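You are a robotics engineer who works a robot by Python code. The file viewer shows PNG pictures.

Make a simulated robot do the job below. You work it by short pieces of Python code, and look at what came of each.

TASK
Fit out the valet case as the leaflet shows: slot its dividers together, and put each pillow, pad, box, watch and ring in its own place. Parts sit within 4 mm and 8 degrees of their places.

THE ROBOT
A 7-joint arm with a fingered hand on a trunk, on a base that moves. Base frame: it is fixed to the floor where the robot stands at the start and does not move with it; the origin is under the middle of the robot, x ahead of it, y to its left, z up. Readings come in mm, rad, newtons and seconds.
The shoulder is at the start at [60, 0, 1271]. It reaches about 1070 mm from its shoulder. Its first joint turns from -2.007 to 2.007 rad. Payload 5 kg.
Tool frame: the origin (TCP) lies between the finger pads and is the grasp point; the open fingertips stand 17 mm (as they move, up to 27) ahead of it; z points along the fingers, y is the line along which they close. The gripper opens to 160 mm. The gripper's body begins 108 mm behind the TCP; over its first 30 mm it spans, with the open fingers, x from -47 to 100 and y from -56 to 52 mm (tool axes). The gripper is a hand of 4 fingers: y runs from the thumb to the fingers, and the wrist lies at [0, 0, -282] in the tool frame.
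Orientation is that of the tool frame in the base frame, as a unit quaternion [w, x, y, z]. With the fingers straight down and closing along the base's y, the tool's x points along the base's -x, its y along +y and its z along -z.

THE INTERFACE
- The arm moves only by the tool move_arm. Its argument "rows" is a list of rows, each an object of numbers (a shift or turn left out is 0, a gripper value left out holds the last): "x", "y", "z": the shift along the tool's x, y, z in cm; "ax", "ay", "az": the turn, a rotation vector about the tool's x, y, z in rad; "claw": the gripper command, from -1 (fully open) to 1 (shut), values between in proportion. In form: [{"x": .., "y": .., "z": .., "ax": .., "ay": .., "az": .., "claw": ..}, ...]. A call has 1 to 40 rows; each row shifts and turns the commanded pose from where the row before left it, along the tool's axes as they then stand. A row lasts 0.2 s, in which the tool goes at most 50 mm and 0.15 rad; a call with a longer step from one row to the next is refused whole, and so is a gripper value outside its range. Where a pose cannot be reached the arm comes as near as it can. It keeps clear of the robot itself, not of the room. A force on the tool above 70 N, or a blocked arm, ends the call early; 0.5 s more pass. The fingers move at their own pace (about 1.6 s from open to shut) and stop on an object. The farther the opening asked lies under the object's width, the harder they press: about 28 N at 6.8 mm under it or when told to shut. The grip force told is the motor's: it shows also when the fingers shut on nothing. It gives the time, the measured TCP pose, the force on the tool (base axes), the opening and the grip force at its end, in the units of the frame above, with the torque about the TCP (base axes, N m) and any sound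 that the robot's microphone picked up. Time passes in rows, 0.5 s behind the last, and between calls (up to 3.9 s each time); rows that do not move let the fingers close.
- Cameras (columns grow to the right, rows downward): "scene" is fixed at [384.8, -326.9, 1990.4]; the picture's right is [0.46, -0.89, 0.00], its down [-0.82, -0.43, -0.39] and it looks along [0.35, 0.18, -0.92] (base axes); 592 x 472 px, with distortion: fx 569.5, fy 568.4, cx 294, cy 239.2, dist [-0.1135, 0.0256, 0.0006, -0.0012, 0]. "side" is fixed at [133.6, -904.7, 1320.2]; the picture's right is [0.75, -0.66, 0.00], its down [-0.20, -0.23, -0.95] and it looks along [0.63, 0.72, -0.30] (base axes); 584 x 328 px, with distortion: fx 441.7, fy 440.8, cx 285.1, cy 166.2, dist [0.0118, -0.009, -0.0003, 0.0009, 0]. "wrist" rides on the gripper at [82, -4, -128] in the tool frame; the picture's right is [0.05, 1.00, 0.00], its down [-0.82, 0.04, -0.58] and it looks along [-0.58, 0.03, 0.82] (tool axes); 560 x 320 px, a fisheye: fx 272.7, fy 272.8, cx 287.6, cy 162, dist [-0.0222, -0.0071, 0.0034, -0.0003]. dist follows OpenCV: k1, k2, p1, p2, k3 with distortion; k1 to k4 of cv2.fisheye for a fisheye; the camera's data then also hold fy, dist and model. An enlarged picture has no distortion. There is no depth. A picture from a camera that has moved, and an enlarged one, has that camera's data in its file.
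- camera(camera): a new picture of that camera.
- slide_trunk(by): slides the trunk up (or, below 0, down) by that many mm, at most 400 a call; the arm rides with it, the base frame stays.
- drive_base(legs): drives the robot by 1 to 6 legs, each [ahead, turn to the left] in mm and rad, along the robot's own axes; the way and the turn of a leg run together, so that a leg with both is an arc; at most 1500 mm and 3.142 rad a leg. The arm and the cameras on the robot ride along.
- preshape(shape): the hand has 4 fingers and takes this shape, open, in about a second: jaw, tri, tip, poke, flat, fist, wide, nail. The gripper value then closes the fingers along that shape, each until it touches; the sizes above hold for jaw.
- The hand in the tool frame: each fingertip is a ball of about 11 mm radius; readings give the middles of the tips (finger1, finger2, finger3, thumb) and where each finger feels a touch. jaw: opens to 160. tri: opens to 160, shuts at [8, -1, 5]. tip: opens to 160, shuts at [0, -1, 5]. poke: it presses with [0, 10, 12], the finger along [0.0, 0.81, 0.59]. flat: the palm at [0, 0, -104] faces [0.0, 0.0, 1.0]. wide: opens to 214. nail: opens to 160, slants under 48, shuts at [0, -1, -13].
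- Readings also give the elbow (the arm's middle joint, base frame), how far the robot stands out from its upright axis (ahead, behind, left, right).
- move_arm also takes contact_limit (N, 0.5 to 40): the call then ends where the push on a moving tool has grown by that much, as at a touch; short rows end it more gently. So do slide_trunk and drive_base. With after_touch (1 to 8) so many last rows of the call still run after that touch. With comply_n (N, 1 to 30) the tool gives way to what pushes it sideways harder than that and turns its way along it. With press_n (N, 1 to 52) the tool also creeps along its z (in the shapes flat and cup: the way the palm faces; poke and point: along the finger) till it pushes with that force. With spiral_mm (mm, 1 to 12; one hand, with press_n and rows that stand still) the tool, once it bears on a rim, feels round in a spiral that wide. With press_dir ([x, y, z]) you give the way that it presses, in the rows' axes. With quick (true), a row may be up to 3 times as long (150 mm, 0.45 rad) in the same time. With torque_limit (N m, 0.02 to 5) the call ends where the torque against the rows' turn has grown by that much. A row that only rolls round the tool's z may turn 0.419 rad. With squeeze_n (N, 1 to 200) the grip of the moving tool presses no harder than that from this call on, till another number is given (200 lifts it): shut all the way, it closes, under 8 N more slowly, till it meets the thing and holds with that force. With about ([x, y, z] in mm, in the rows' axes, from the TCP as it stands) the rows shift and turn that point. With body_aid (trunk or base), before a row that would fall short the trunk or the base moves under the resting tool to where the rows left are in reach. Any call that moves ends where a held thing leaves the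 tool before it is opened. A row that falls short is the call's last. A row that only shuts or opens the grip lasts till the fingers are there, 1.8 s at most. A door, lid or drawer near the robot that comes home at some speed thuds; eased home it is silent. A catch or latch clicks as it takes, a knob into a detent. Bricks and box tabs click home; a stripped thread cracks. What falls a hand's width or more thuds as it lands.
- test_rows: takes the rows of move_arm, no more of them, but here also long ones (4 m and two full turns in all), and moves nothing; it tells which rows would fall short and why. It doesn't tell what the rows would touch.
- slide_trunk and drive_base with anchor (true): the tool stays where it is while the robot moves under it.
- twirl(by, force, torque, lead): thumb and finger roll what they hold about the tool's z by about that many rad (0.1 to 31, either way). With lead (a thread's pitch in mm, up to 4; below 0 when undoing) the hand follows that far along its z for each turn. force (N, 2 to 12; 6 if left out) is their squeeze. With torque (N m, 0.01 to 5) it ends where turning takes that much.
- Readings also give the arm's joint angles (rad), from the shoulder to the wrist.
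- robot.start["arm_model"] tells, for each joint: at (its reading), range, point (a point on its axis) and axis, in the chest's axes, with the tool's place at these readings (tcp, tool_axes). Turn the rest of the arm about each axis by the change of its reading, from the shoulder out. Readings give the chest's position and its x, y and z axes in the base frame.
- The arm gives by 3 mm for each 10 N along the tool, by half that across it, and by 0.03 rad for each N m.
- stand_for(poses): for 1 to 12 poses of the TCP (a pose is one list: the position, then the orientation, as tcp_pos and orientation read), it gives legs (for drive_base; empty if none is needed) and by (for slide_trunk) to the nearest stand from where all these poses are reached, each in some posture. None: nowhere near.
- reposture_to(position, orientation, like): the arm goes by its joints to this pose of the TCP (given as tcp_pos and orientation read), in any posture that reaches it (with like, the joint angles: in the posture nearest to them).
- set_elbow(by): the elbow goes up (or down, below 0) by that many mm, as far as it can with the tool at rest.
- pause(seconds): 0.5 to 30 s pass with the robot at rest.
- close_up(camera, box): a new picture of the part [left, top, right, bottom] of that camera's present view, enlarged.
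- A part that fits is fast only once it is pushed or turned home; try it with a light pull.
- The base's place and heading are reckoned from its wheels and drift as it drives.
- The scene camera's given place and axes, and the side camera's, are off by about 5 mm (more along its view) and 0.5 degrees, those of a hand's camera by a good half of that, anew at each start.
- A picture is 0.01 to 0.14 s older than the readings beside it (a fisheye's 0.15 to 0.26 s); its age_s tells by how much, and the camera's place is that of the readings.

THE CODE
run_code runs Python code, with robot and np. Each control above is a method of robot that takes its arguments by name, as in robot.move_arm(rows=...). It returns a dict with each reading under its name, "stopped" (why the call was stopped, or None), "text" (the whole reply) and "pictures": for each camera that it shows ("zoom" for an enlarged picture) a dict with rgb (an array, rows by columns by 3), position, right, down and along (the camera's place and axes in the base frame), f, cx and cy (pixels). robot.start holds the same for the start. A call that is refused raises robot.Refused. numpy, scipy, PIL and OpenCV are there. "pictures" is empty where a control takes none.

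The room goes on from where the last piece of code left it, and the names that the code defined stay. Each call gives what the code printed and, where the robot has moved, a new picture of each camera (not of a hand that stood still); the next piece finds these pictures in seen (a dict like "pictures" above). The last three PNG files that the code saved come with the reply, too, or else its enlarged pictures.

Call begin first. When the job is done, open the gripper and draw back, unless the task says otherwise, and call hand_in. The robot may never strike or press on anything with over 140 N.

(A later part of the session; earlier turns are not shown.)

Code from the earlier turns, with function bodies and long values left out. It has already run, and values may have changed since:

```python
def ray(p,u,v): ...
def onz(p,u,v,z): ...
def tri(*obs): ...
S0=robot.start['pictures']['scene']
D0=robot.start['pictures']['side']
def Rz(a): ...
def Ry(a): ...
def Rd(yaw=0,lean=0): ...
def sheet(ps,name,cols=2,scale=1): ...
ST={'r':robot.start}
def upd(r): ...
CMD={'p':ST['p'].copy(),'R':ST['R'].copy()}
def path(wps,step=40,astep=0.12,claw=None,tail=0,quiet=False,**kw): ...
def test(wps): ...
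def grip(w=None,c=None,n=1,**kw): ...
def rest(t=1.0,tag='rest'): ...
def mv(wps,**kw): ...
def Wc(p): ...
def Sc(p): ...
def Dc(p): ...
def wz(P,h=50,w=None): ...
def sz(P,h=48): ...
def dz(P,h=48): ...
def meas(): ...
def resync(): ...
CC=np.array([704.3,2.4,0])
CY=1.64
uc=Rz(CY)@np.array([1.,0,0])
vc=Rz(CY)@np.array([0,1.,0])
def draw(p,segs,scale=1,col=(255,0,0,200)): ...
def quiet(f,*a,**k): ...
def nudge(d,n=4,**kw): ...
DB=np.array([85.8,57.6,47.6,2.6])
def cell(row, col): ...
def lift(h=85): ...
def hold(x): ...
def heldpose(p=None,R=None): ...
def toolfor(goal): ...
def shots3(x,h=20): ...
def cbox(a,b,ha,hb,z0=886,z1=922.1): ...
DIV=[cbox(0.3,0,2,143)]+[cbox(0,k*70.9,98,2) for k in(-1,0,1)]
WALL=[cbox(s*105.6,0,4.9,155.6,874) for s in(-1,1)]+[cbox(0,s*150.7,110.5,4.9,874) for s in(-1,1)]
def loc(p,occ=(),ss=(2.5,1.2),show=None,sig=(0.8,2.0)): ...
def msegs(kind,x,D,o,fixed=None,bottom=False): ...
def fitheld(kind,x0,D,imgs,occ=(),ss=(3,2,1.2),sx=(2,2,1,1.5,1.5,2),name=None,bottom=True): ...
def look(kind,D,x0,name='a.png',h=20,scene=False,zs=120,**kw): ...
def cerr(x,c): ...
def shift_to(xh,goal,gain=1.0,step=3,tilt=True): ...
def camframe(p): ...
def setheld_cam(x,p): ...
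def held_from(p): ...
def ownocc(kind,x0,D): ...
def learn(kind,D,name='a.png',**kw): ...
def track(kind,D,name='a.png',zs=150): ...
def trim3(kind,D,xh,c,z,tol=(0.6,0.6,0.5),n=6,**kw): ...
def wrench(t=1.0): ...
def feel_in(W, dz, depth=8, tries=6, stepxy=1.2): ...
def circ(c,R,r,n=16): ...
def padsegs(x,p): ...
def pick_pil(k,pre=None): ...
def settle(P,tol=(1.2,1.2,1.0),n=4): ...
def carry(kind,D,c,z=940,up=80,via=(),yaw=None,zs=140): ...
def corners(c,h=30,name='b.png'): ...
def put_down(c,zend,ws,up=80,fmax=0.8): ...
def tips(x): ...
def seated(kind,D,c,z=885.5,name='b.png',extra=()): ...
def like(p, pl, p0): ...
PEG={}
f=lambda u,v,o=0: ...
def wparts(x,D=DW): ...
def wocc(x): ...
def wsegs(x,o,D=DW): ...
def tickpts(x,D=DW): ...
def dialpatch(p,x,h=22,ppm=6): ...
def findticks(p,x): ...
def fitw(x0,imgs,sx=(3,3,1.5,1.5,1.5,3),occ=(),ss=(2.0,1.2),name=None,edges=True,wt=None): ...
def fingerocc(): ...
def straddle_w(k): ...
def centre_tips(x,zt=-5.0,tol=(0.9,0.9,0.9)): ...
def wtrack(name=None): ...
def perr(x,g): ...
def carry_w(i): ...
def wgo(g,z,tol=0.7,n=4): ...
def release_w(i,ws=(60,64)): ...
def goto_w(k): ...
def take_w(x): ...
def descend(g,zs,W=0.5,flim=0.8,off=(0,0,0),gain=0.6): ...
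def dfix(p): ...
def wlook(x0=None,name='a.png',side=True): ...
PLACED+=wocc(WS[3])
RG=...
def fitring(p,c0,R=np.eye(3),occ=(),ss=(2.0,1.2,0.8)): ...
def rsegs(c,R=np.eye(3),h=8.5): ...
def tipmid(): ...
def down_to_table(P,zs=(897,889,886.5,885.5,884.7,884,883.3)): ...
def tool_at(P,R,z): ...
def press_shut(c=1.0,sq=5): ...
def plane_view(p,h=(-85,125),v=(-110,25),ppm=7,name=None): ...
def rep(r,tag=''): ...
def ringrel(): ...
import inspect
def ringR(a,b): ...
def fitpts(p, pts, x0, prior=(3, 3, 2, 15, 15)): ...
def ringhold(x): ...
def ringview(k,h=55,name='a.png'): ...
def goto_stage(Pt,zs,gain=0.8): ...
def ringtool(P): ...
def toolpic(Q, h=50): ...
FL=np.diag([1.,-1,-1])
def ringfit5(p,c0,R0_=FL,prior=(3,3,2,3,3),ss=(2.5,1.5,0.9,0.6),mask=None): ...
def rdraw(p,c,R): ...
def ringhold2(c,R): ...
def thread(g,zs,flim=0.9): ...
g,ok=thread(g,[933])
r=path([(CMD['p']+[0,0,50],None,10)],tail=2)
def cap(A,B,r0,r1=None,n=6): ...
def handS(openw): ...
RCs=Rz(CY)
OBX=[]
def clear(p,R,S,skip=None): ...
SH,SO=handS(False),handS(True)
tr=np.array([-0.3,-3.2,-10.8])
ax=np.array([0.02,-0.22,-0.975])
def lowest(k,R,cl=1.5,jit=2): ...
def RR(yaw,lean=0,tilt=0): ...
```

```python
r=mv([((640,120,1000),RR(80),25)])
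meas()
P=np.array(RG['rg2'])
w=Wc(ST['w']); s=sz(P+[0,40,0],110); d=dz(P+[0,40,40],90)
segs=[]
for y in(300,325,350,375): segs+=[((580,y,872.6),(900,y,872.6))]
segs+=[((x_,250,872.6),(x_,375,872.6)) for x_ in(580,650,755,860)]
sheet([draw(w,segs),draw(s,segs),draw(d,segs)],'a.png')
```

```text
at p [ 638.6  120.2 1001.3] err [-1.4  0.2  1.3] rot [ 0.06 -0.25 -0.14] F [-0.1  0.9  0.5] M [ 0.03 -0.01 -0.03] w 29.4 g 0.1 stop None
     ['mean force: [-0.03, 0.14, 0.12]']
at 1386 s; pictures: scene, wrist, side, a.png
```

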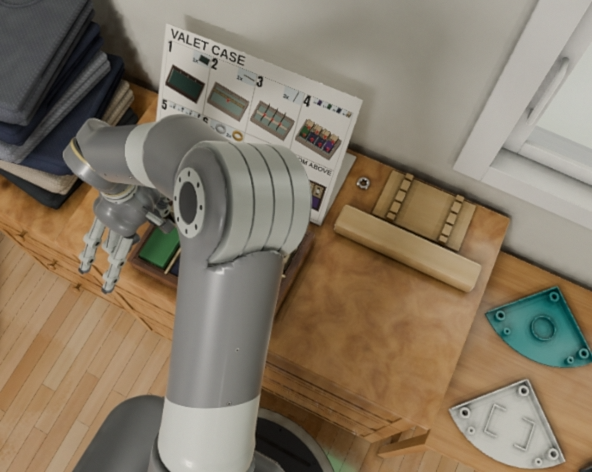

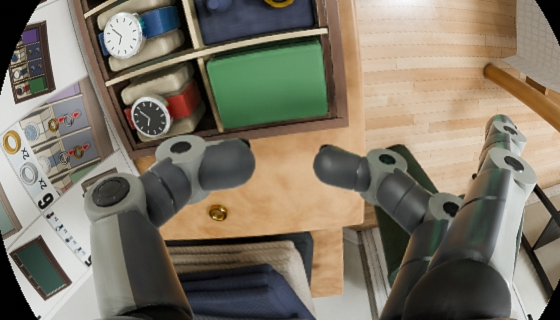

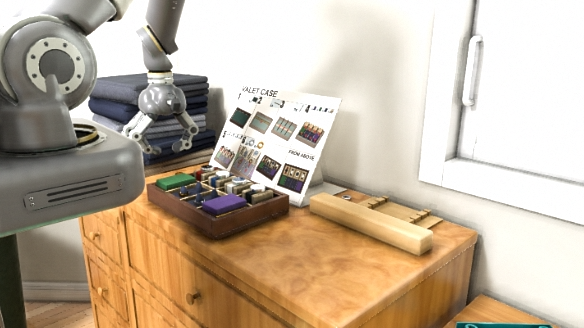

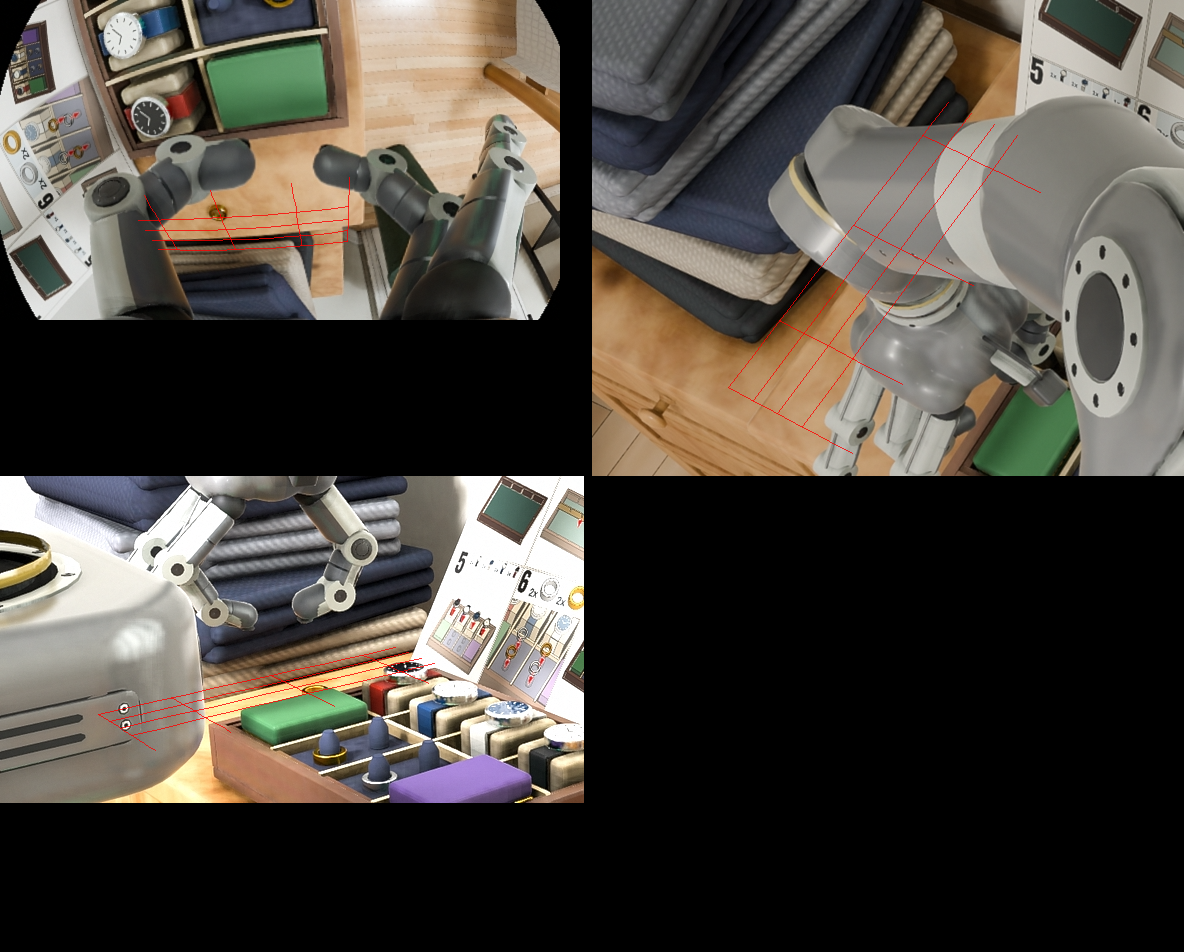

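```python
Sx=Sc(S0); Dx=Dc(D0)
for (u,v) in((207,77),(207,100),(207,125)):
    o,dv=ray(Dx,u,v); print([ (o+dv*(y-o[1])/dv[1]).round() for y in(390,420)])
for z in(1000,1060,1100,1130):
    print(z,[onz(Sx,u,v,z).round() for u,v in((47,108),(88,15),(55,138),(100,40),(45,172),(110,60))])
Rg2=RR(92,3.5)
print(test([(tool_at(P,Rg2,1000),Rg2),(tool_at(P,Rg2,882),Rg2),((615,287,875),RR(92)),((615,287,975),RR(92)),((680,-33,975),RR(54,1,-4)),((680,-33,926),RR(54,1,-4))]))
```

```text
[array([ 938.,  390., 1154.]), array([ 956.,  420., 1150.])]
[array([ 933.,  390., 1077.]), array([ 952.,  420., 1072.])]
[array([928., 390., 991.]), array([947., 420., 984.])]
1000 [array([ 778.,  470., 1000.]), array([1031.,  551., 1000.]), array([ 726.,  407., 1000.]), array([ 982.,  480., 1000.]), array([ 652.,  375., 1000.]), array([ 945.,  425., 1000.])]
1060 [array([ 754.,  422., 1060.]), array([ 992.,  498., 1060.]), array([ 706.,  363., 1060.]), array([ 946.,  431., 1060.]), array([ 636.,  333., 1060.]), array([ 912.,  379., 1060.])]
1100 [array([ 739.,  390., 1100.]), array([ 966.,  463., 1100.]), array([ 692.,  334., 1100.]), array([ 922.,  399., 1100.]), array([ 626.,  305., 1100.]), array([ 889.,  349., 1100.])]
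1130 [array([ 727.,  366., 1130.]), array([ 947.,  437., 1130.]), array([ 682.,  312., 1130.]), array([ 904.,  375., 1130.]), array([ 618.,  284., 1130.]), array([ 873.,  327., 1130.])]
every row is in reach
fingertips at the last pose, as now bent (base frame): [[562.0, 16.0, 941.0], [660.0, -18.0, 938.0], [598.0, 64.0, 945.0], [702.0, -49.0, 940.0]]
at 1386 s; pictures: scene, wrist, side
```

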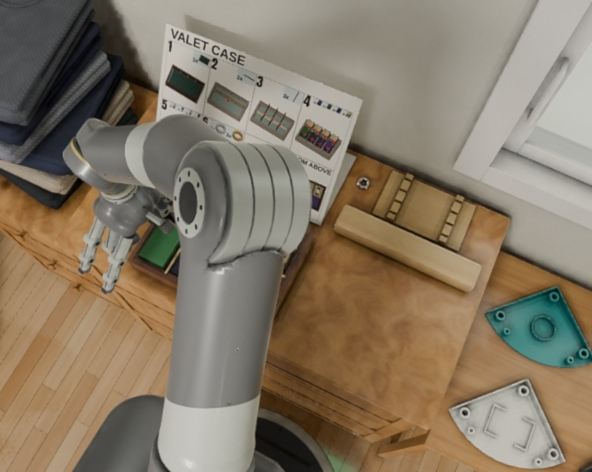

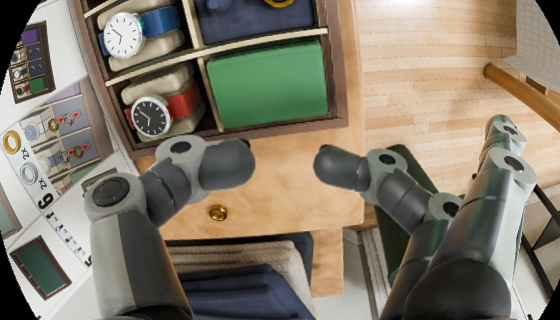

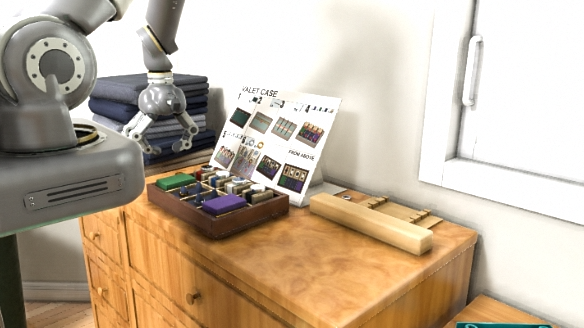

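```python
s=Sc(seen['scene']); d=Dc(seen['side'])
for z in(1200,1240,1280):
    print(z,[(onz(s,u,v,z)-ST['mp']).round() for u,v in((63,155),(76,128),(92,119),(75,172),(100,190))])
print(tri((s,63,155),(d,143,35)), tri((s,63,155),(d,141,45)))
am=robot.start['arm_model']; print(am)
print(ST['r']['joint angles'],ST['r']['elbow'])
z1=sz(np.array([730,380,1130.]),70); z2=dz(np.array([730,380,1130.]),60)
sheet([z1,z2],'a.png')
```

```text
1200 [array([  0., 108., 200.]), array([ 52., 120., 200.]), array([ 79., 107., 200.]), array([-16.,  71., 200.]), array([-23.,  16., 200.])]
1240 [array([-12.,  80., 240.]), array([ 37.,  92., 240.]), array([ 63.,  79., 240.]), array([-28.,  45., 240.]), array([-35.,  -7., 240.])]
1280 [array([-25.,  52., 280.]), array([ 22.,  64., 280.]), array([ 46.,  52., 280.]), array([-39.,  19., 280.]), array([-46., -30., 280.])]
(array([ 613.19,  158.5 , 1297.  ]), [5.2, 5.2]) (array([ 617.67,  176.57, 1272.97]), [1.8, 1.8])
{'at': [1.74812, 0.33842, 0.83689, 1.96297, -0.61348, 1.13603, -2.64382], 'range': [[-1.95477, 1.95477], [-0.31416, 2.70526], [-2.56563, 2.56563], [0.03491, 2.56563], [-2.86234, 2.86234], [-2.86234, 2.86234], [-3.00197, 3.00197]], 'point': [[60.0, 0.1, -99.9], [60.0, 0.1, 0.1], [53.2, -37.8, 109.5], [61.8, -156.1, 356.2], [143.8, -251.2, 316.1], [302.8, -403.9, 164.8], [302.8, -403.9, 94.8]], 'axis': [[0.0, -0.0001, -1.0], [0.9843, -0.1764, 0.0], [-0.0586, -0.3268, 0.9433], [0.7829, 0.5712, 0.2465], [0.5948, -0.5709, -0.566], [0.7608, 0.4129, -0.5007], [-0.0004, -0.0006, -1.0]], 'slides': [False, False, False, False, False, False, False], 'tcp': [302.7, -404.0, -116.9], 'tool_axes': [[-1.0, 0.0003, 0.0004], [0.0003, 1.0, -0.0006], [-0.0004, -0.0006, -1.0]]}
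[-0.141, 0.754, 0.85, 1.951, -1.047, 0.941, -1.778] [569.8, -176.8, 1535.6]
at 1386 s; pictures: a.png
```

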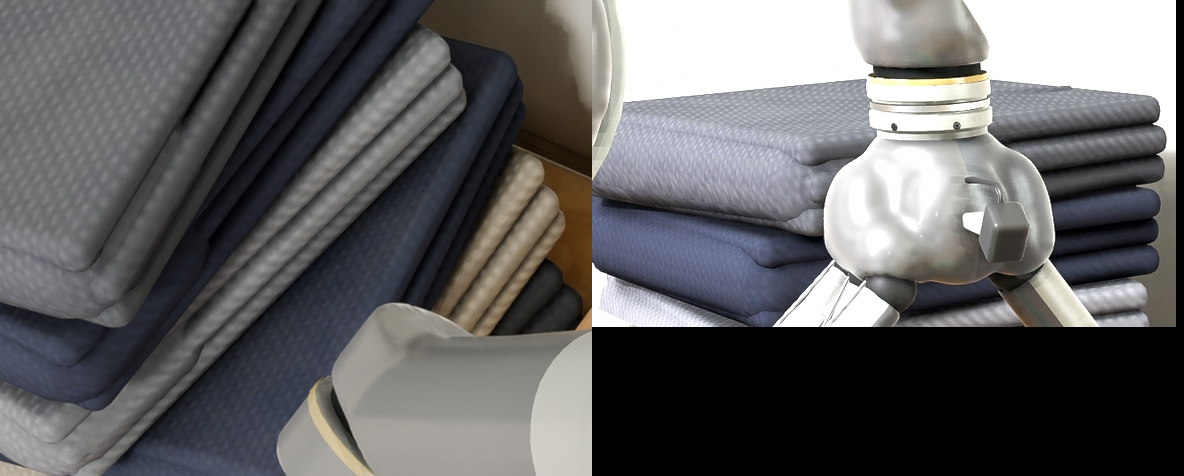

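```python
print(tri((z1,85,262),(z2,222,152)),tri((z1,128,320),(z2,222,228)))
r=grip(w=36,n=1)
Rg2=RR(92,3.5)
r=mv([(tool_at(P,Rg2,1005),Rg2,25)])
r=path([(tool_at(P,Rg2,935),Rg2,5)],contact_limit=4,tail=3); rest(0.6)
meas(); w=wz(P,60); c=fitring(w,[*P[:2],880.2])
sheet([w,draw(w,rsegs(c,h=7.6))],'a.png')
```

```text
(array([ 696.55,  407.02, 1137.19]), [0.6, 0.6]) (array([ 695.31,  410.12, 1089.14]), [1.5, 1.5])
grip p [ 638.6  120.2 1001.3] err [-1.4  0.2  1.3] rot [ 0.06 -0.25 -0.14] F [0.8 0.7 0.2] M [-0.04 -0.02 -0.03] w 34.4 g 0.1 stop None
     ['mean force: [-0.04, 0.41, -0.02]', "joints allow a turn about the tool's z of: [6.283, -1.222]"]
at p [756.1 288.2 992.1] err [ 2.78  0.98 -0.11] rot [-0.03 -0.02 -0.22] F [-0.5  0.3 -0.5] M [ 0.03 -0.05 -0.02] w 34.4 g 0.1 stop None
     ['mean force: [-0.06, 0.03, -0.01]']
 p [755.  288.8 922.7] err [1.68 1.58 0.49] rot [-0.11 -0.1  -0.21] F [ 0.2 -0.3  0. ] M [-0.01 -0.03  0.01] w 34.4 g 0.1 stop None
     ['mean force: [0.26, -0.02, 0.35]', "joints allow a turn about the tool's z of: [6.283, -0.524]"]
rest p [754.9 288.7 922.8] err [1.58 1.48 0.59] rot [-0.03 -0.02 -0.22] F [-0.3 -0.1 -0.1] M [-0.03  0.   -0.04] w 34.4 g 0.1 stop None
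     ['mean force: [0.36, 0.03, 0.0]']
ring [755.57 287.91 880.2 ] n 50 inl 0.96
at 1394 s; pictures: scene, wrist, side, a.png
```

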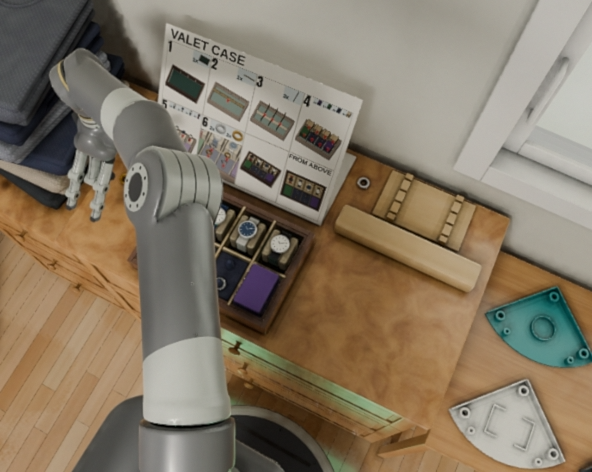

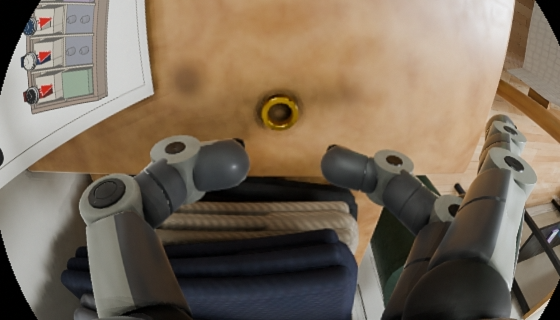

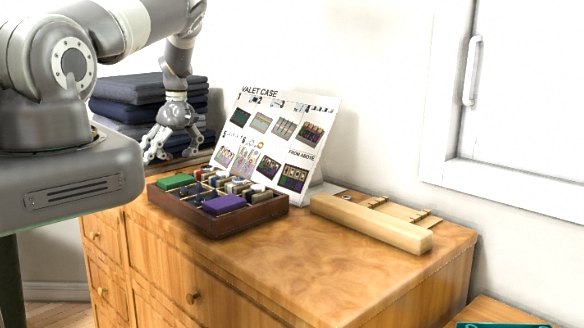

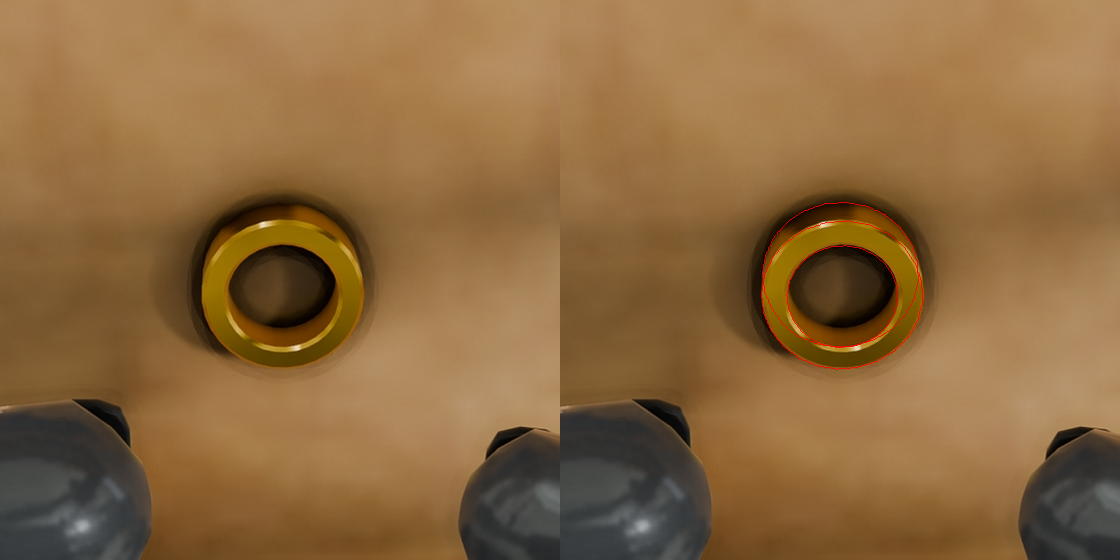

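```python
P=np.array([755.6,287.7,880.2])
def centre_on_ring(P,R,zs=(895,882,875.5),tgt=(-0.2,-1.2)):
    T=tool_at(P,R,0)
    if not goto_stage(T,zs): return None
    Rr=ST['mR'].T; 
    for i in range(3):
        c0=ST['mR'].T@(P+[0,0,1.5]-ST['mp']) if i==0 else c+[0,0,0]
        tpz=toolpic([0,-2,-6]); c,Rc=quiet(ringfit5,tpz,c0,Rr,prior=(3,3,3,0.5,0.5)); c,Rc=ringfit5(tpz,c,Rr,prior=(3,3,3,0.5,0.5))
        dn=Rr@np.array([0,0,-1.]); cf=c-dn*(c[2]+12.5)/dn[2]    # where the ring will be once the hand is down
        e=cf[:2]-np.array(tgt); print('  e',e.round(1))
        if abs(e[0])<0.9 and abs(e[1])<1.3: break
        d=ST['mR']@np.array([e[0],e[1],0]); d[2]=0
        quiet(nudge,d,n=3); quiet(rest,0.6); meas(); c=c-np.array([e[0],e[1],0])
    sheet([tpz,rdraw(tpz,c,Rc)],'a.png'); print(ST['mp'],CMD['p']); return c
c=centre_on_ring(P,Rg2)
```

```text
at [752.39 287.06 895.65] e [-1.  -0.6] F [-0.2  0.1 -0.2] None
at [755.89 286.97 881.51] e [ 2.5 -0.7] F [ 0.1 -0.2 -0.2] None
at [752.35 287.57 875.31] e [-1.1 -0.1] F [0.3 0.2 0. ] None
ring(tool) [ 1.2 -3.  -7.2] axis [-0.    0.06 -1.  ] n 75 inl 0.96
  e [ 1.4 -1.5]
ring(tool) [ 0.4 -2.5 -7. ] axis [-0.    0.06 -1.  ] n 75 inl 0.96
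  e [ 0.6 -1. ]
[752.65 287.03 875.93] [752.76 286.13 874.54]
at 1401 s; pictures: scene, wrist, side, a.png
```

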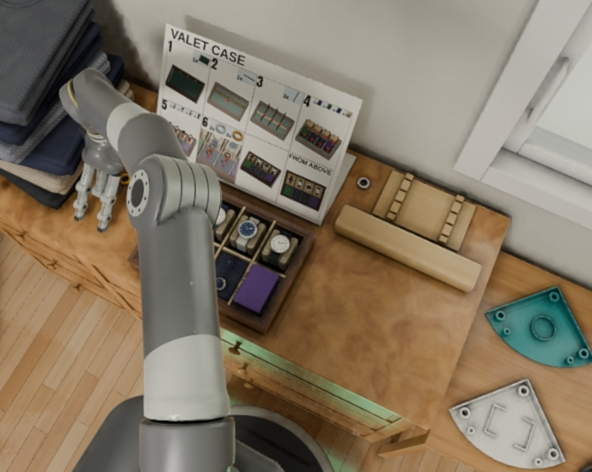

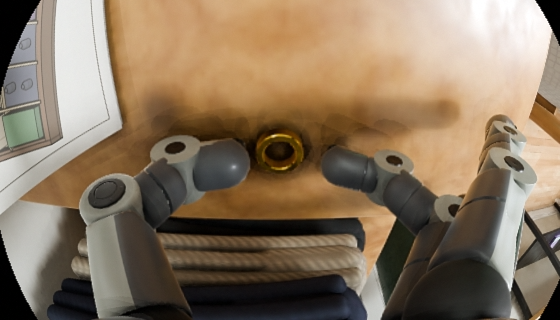

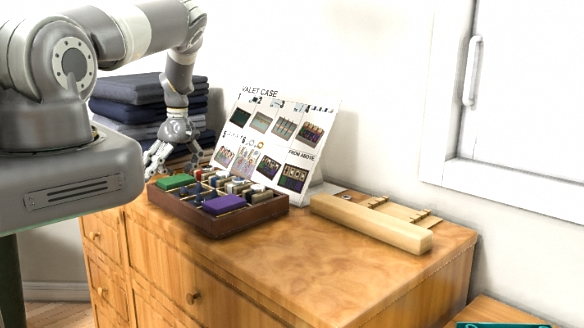

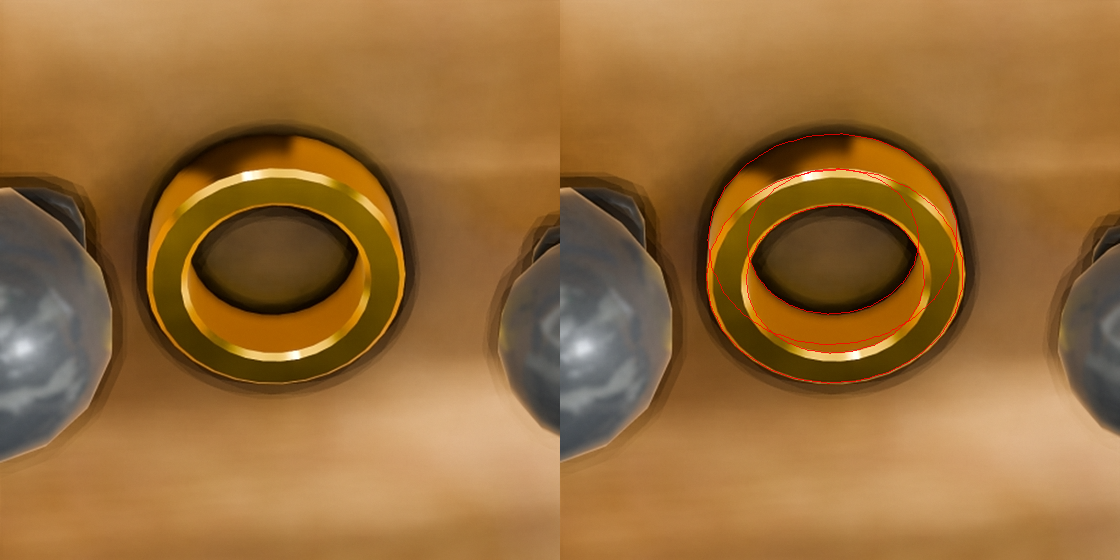

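```python
def pinch(pn=2,sq=2.5):
    r=upd(robot.move_arm(rows=[{'x':0}]*6,press_n=pn))
    r=upd(robot.move_arm(rows=[{'x':0}]*8,press_n=pn)); rep(r,'press')
    r=upd(robot.move_arm(rows=[{'claw':1.0}]+[{'x':0}]*6,press_n=pn,squeeze_n=sq)); rep(r,'shut'); print(r['wrist_force'])
    resync(); return ringpic()
def ringpic(c0=(0,-2.2,-12),R0_=FL):
    tpz=toolpic([0,-2,-9]); c,R=quiet(ringfit5,tpz,c0,R0_,prior=(3,3,3,10,10),mask=lambda q: abs(q[1]+2)>10)
    c,R=ringfit5(tpz,c,R,prior=(3,3,3,10,10),mask=lambda q: abs(q[1]+2)>10)
    sheet([tpz,rdraw(tpz,c,R)],'a.png'); return c,R
c,R=pinch()
```

```text
press p [752.9, 286.9, 869.9] F [-0.42, -0.59, 2.13] w 36.7 g 0.1 
   tips [[30.4, 124.4, -16.0], [0.6, 29.2, -12.0], [-29.9, 123.6, -15.2], [0.7, -31.0, -13.6]] 
   touch [None, None, None, [0.0, -32.3, -1.1]] None
shut p [753.1, 286.8, 869.4] F [-0.3, 0.01, 1.71] w 19.1 g 2.6 
   tips [[30.0, 113.3, -6.5], [-0.4, 18.4, -11.6], [-29.3, 113.8, -5.8], [0.1, -24.0, -13.9]] 
   touch [None, [1.9, 11.3, -8.1], None, [-1.7, -14.7, -8.1]] None
[-1.2, 0.3, 2.6]
resync [752.89 286.46 869.75] e [ 0.13  0.33 -4.8 ] [-0.01 -0.08 -0.36]
ring(tool) [  0.4  -1.6 -12.4] axis [-0.    0.06 -1.  ] n 64 inl 0.95
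at 1407 s; pictures: scene, wrist, side, a.png
```

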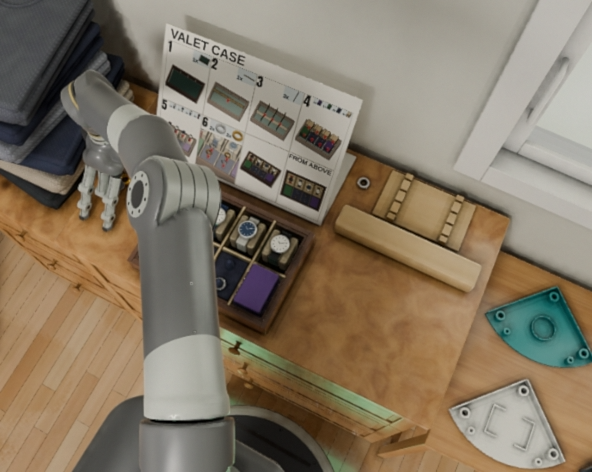

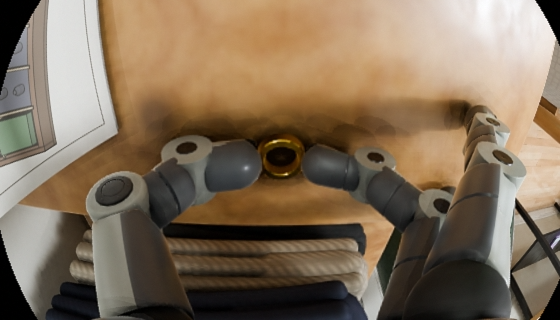

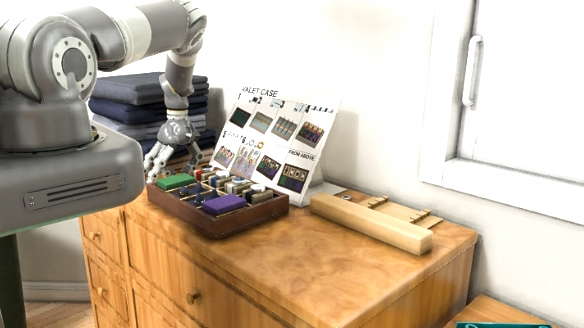

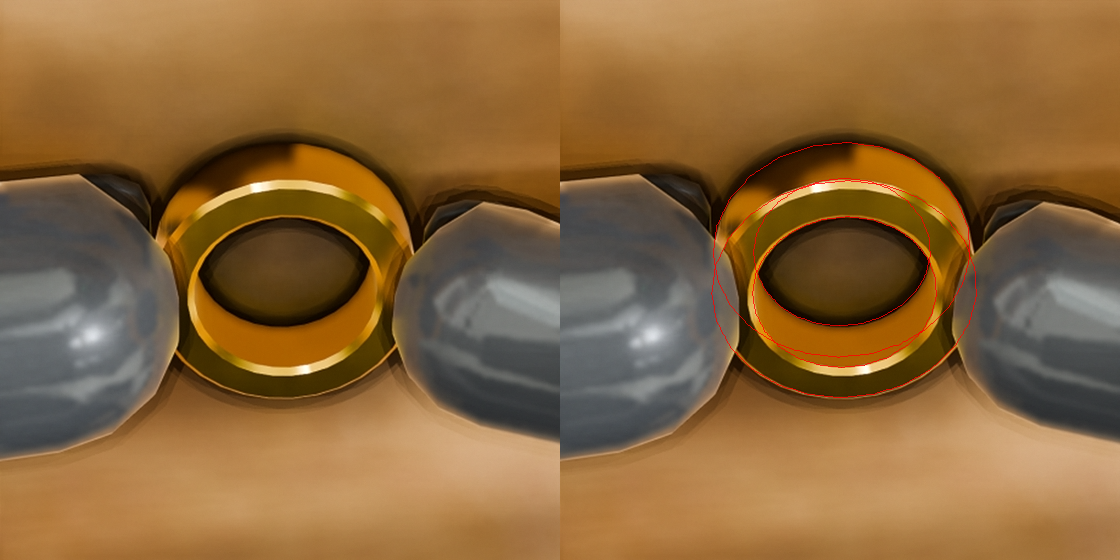

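```python
r=path([(CMD['p']+[0,0,7.5],None,2.5)],tail=4); rep(r)
rest(2.0); rep(ST['r']); c,R=ringpic((0,-2.5,-11))
```

```text
p [753.6 286.1 877.4] err [ 0.71 -0.36  0.15] rot [-0.1  -0.02  0.07] F [ 0.8  0.7 -0.2] M [ 0.    0.02 -0.01] w 16.7 g 2.5 stop None
     ['mean force: [-0.44, 0.1, -0.03]', 'touch: [-, [0.7, 10.1, -2.9], -, [-3.8, -14.9, -2.1]]', "joints allow a turn about the tool's z of: [6.283, -0.698]"]
 p [753.6, 286.1, 877.4] F [-0.44, 0.1, -0.03] w 16.7 g 2.5 
   tips [[30.0, 113.3, -6.5], [0.5, 17.0, -12.2], [-29.7, 113.3, -4.9], [-0.5, -23.0, -13.3]] 
   touch [None, [0.7, 10.1, -2.9], None, [-3.8, -14.9, -2.1]] None
rest p [753.5 286.1 877.4] err [ 0.61 -0.36  0.15] rot [-0.1  -0.02  0.07] F [-0.8  0.3  0.8] M [-0.01 -0.04 -0.01] w 16.7 g 2.7 stop None
     ['mean force: [0.02, -0.1, -0.08]', 'touch: [-, [0.4, 9.4, -2.8], -, [-3.9, -15.1, -2.4]]']
 p [753.5, 286.1, 877.4] F [0.02, -0.1, -0.08] w 16.7 g 2.7 
   tips [[30.0, 113.3, -6.5], [0.5, 17.0, -12.2], [-29.7, 113.3, -4.9], [-0.5, -23.0, -13.3]] 
   touch [None, [0.4, 9.4, -2.8], None, [-3.9, -15.1, -2.4]] None
ring(tool) [-0.3 -2.  -7.9] axis [ 0.    0.01 -1.  ] n 65 inl 0.97
at 1410 s; pictures: scene, wrist, side, a.png
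```

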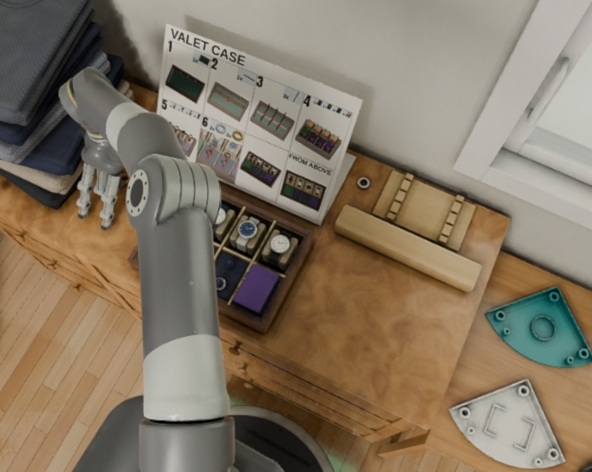

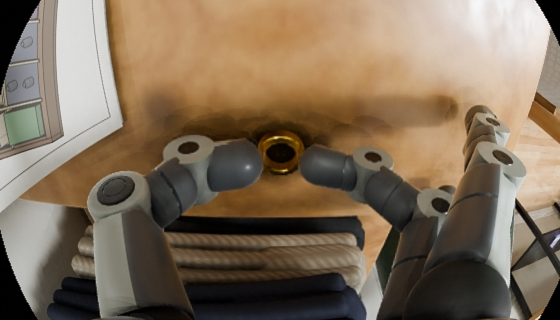

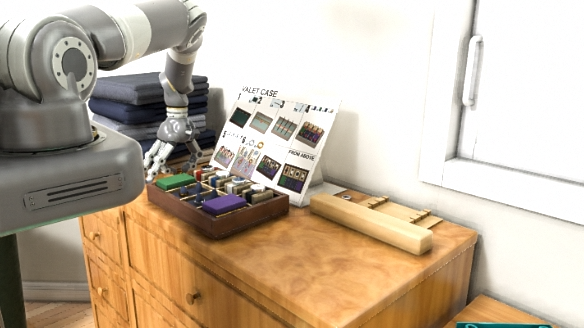

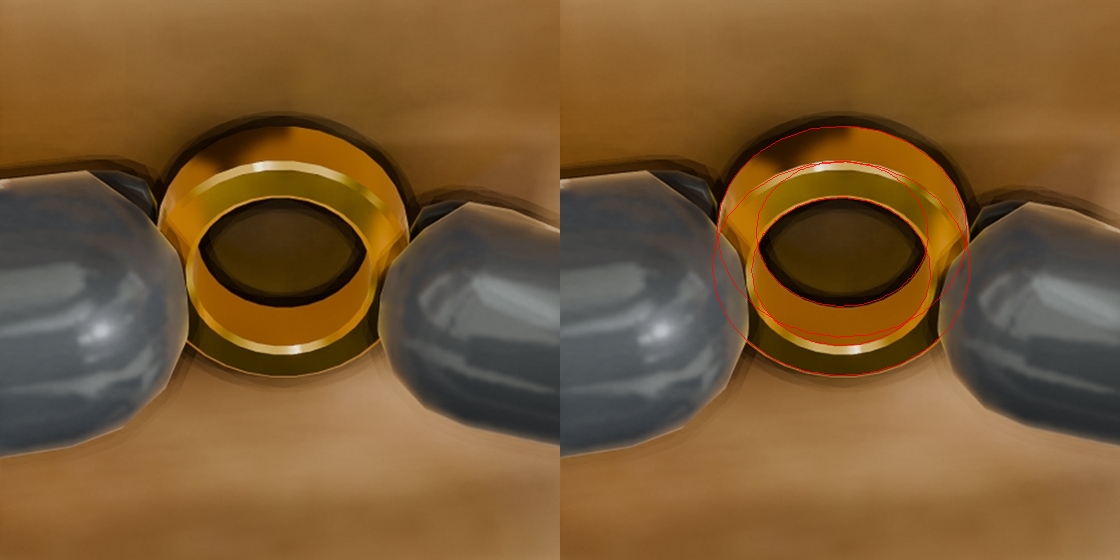

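```python
r=path([((625,265,878),None,8)],tail=3); rep(r); c,R=ringpic(c,R)
if r['width']>15:
    R2b=RR(54,1,0)
    r=path([((622,262,879),R2b,4)],astep=0.04,tail=3); rep(r); c,R=ringpic(c,R)
```

```text
p [625.5 265.1 878.9] err [0.5 0.1 0.9] rot [ 0.06 -0.02  0.06] F [-0.2 -0.7  0.2] M [0.03 0.   0.  ] w 16.7 g 2.8 stop None
     ['mean force: [-0.42, 0.15, 0.01]', 'touch: [-, [0.7, 10.8, -3.6], -, [-4.0, -15.3, -2.3]]', "joints allow a turn about the tool's z of: [6.283, -1.047]"]
 p [625.5, 265.1, 878.9] F [-0.42, 0.15, 0.01] w 16.7 g 2.8 
   tips [[30.0, 113.3, -6.5], [0.5, 17.0, -12.2], [-29.7, 113.3, -4.9], [-0.5, -23.0, -13.3]] 
   touch [None, [0.7, 10.8, -3.6], None, [-4.0, -15.3, -2.3]] None
ring(tool) [-0.1 -2.1 -8.2] axis [ 0.02 -0.   -1.  ] n 65 inl 1.0
 p [624.  264.1 879.9] err [2.  2.1 0.9] rot [ 0.28 -0.24  0.25] F [-0.4  0.8 -0.2] M [ 0.01 -0.02  0.02] w 15.6 g 2.5 stop None
     ['mean force: [0.05, -0.26, -0.3]', 'touch: [-, [1.1, 11.2, -1.6], -, [-4.2, -13.4, -1.9]]', "joints allow a turn about the tool's z of: [5.76, -1.745]"]
 p [624.0, 264.1, 879.9] F [0.05, -0.26, -0.3] w 15.6 g 2.5 
   tips [[30.0, 113.3, -6.5], [0.4, 17.1, -11.4], [-29.7, 113.3, -4.9], [-0.5, -23.0, -13.3]] 
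   touch [None, [1.1, 11.2, -1.6], None, [-4.2, -13.4, -1.9]] None
ring(tool) [ 0.1 -1.6 -8.1] axis [ 0.02  0.04 -1.  ] n 65 inl 0.98
at 1418 s; pictures: scene, wrist, side, a.png
```

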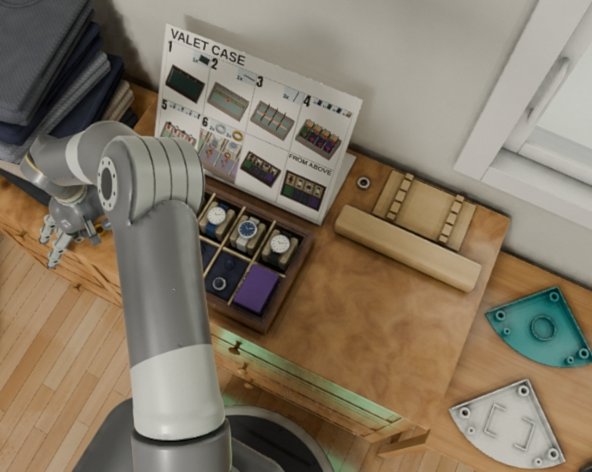

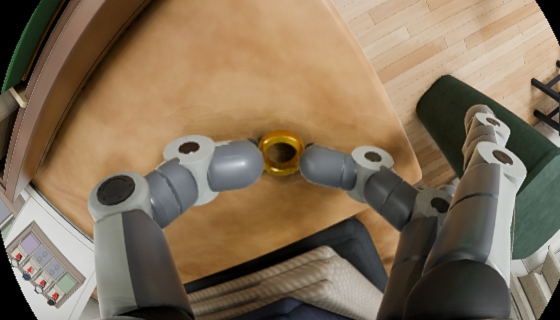

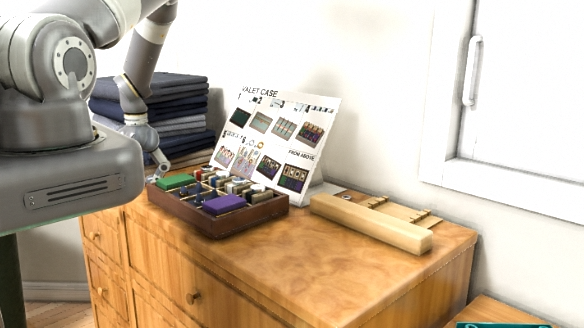

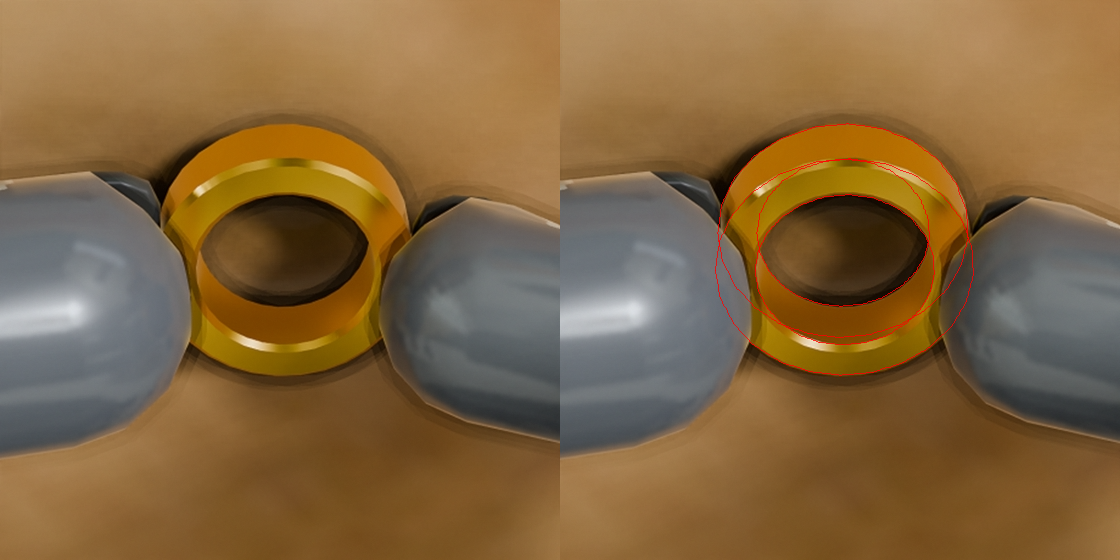

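```python
R54=RR(54,0,0)
resync()
r=path([(CMD['p']+[-3,0,-6.5],R54,1.5)],tail=4); rep(r)
r=grip(w=36,n=3); rep(r)
meas(); Pc=ST['mp']+ST['mR']@np.array([0,-1.6,0]); Pc[2]=880.2
w=wz(Pc,50); P=fitring(w,quiet(fitring,w,Pc))
resync()
c=centre_on_ring(P,R54,zs=(875.5,))
```

```text
resync [623.57 263.68 879.29] e [1.57 1.68 0.29] [ 0.27 -0.26  0.3 ]
 p [620.6 262.8 873.9] err [ 0.03 -0.88  1.11] rot [-0.05  0.1  -0.25] F [0.9 0.7 2.6] M [-0.03  0.    0.05] w 16.8 g 2.5 stop None
     ['mean force: [0.27, 0.32, 2.4]', 'touch: [-, [-0.3, 8.9, -2.5], -, [-1.9, -14.6, -3.0]]', "joints allow a turn about the tool's z of: [5.76, -1.745]"]
 p [620.6, 262.8, 873.9] F [0.27, 0.32, 2.4] w 16.8 g 2.5 
   tips [[30.0, 113.3, -6.5], [-0.2, 17.1, -12.1], [-29.7, 113.3, -4.9], [-0.5, -23.0, -13.3]] 
   touch [None, [-0.3, 8.9, -2.5], None, [-1.9, -14.6, -3.0]] None
grip p [619.5 263.6 871.9] err [-1.07 -0.08 -0.89] rot [-0.05  0.1  -0.25] F [ 0.2  0.7 -1. ] M [0.   0.01 0.  ] w 35.8 g 0.1 stop None
     ['mean force: [0.02, -0.07, 0.63]', "joints allow a turn about the tool's z of: [5.76, -1.745]"]
 p [619.5, 263.6, 871.9] F [0.02, -0.07, 0.63] w 35.8 g 0.1 
   tips [[30.1, 124.7, -15.3], [0.3, 28.0, -11.9], [-29.9, 121.4, -11.2], [0.2, -30.9, -14.0]] 
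   touch None None
ring [620.79 261.15 880.2 ] n 51 inl 0.92
resync [619.27 262.78 871.4 ] e [-1.3  -0.9  -1.39] [-0.1   0.13 -0.26]
at [619.93 262.81 875.82] e [0.3 0.8] F [ 0.3 -0.  -0.2] None
ring(tool) [ 0.4 -1.2 -6.4] axis [ 0.   -0.01 -1.  ] n 75 inl 0.99
  e [ 0.6 -0. ]
[619.93 262.81 875.82] [619.58 262.13 875.5 ]
at 1424 s; pictures: scene, wrist, side, a.png
```

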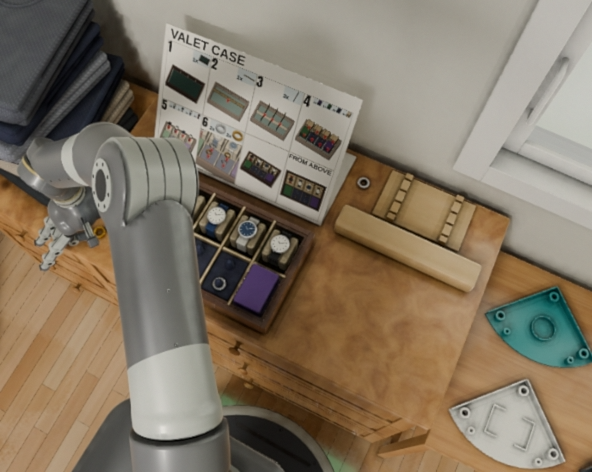

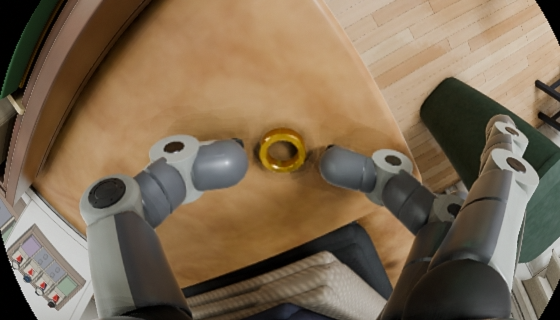

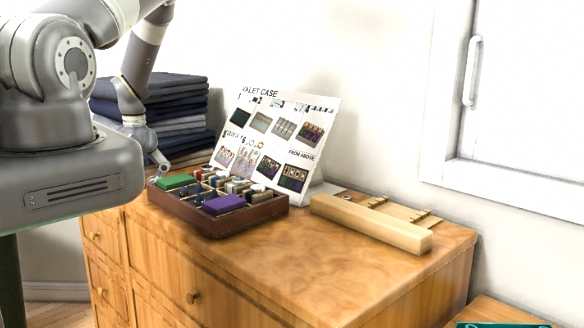

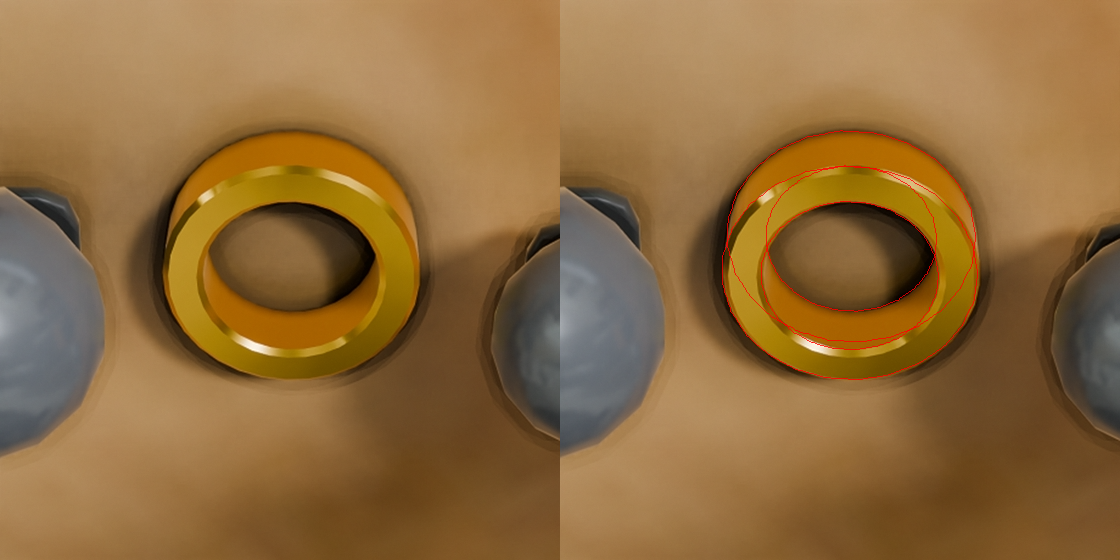

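```python
c,R=pinch()
r=path([(CMD['p']+[0,0,10],None,3)],tail=4); rep(r)
rest(2.0); rep(ST['r']); c,R=ringpic((0,-3,-11),FL@ringR(-10,0))
```

```text
press p [620.2, 262.9, 867.9] F [0.16, -0.17, 0.9] w 36.3 g 0.2 
   tips [[30.1, 124.7, -15.3], [0.3, 28.0, -11.9], [-29.8, 125.3, -15.5], [0.2, -30.9, -14.0]] 
   touch [None, [-1.4, 22.3, -1.9], None, [-0.3, -31.6, -1.0]] None
shut p [620.3, 263.2, 867.5] F [0.19, -0.14, 1.46] w 20.7 g 2.9 
   tips [[29.8, 113.8, -7.8], [0.5, 19.4, -11.9], [-29.4, 116.3, -8.3], [-0.1, -25.7, -13.5]] 
   touch [None, [-0.4, 12.6, -8.1], None, [0.5, -16.1, -8.0]] None
[-0.5, 0.7, 2.5]
resync [620.11 262.78 868.09] e [ 0.53  0.65 -7.41] [ 0.07 -0.04 -0.02]
ring(tool) [  0.5  -1.8 -13.6] axis [ 0.01 -0.01 -1.  ] n 67 inl 0.99
 p [620.6 263.  878.5] err [0.49 0.22 0.41] rot [-0.02  0.02  0.03] F [0.2 0.8 0.8] M [-0.04 -0.02  0.01] w 17.2 g 2.3 stop None
     ['mean force: [-0.01, -0.34, -0.36]', 'touch: [-, [-0.6, 10.7, -6.1], -, [-0.4, -15.4, -1.5]]', "joints allow a turn about the tool's z of: [5.76, -1.745]"]
 p [620.6, 263.0, 878.5] F [-0.01, -0.34, -0.36] w 17.2 g 2.3 
   tips [[30.3, 112.9, -5.1], [0.0, 17.8, -11.1], [-30.1, 112.2, -5.5], [-0.7, -23.2, -13.1]] 
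   touch [None, [-0.6, 10.7, -6.1], None, [-0.4, -15.4, -1.5]] None
rest p [620.6 262.9 878.5] err [0.49 0.12 0.41] rot [-0.02  0.02  0.03] F [-0.3  0.3 -0.2] M [ 0.    0.05 -0.01] w 17.2 g 3.1 stop None
     ['mean force: [0.02, -0.24, -0.13]', 'touch: [-, [-0.7, 9.6, -6.7], -, [0.5, -16.0, -1.9]]']
 p [620.6, 262.9, 878.5] F [0.02, -0.24, -0.13] w 17.2 g 3.1 
   tips [[30.3, 112.9, -5.1], [0.0, 17.8, -11.1], [-30.1, 112.2, -5.5], [-0.7, -23.2, -13.1]] 
   touch [None, [-0.7, 9.6, -6.7], None, [0.5, -16.0, -1.9]] None
ring(tool) [  0.2  -2.9 -10.7] axis [-0.05 -0.21 -0.98] n 65 inl 0.97
at 1433 s; pictures: scene, wrist, side, a.png
```

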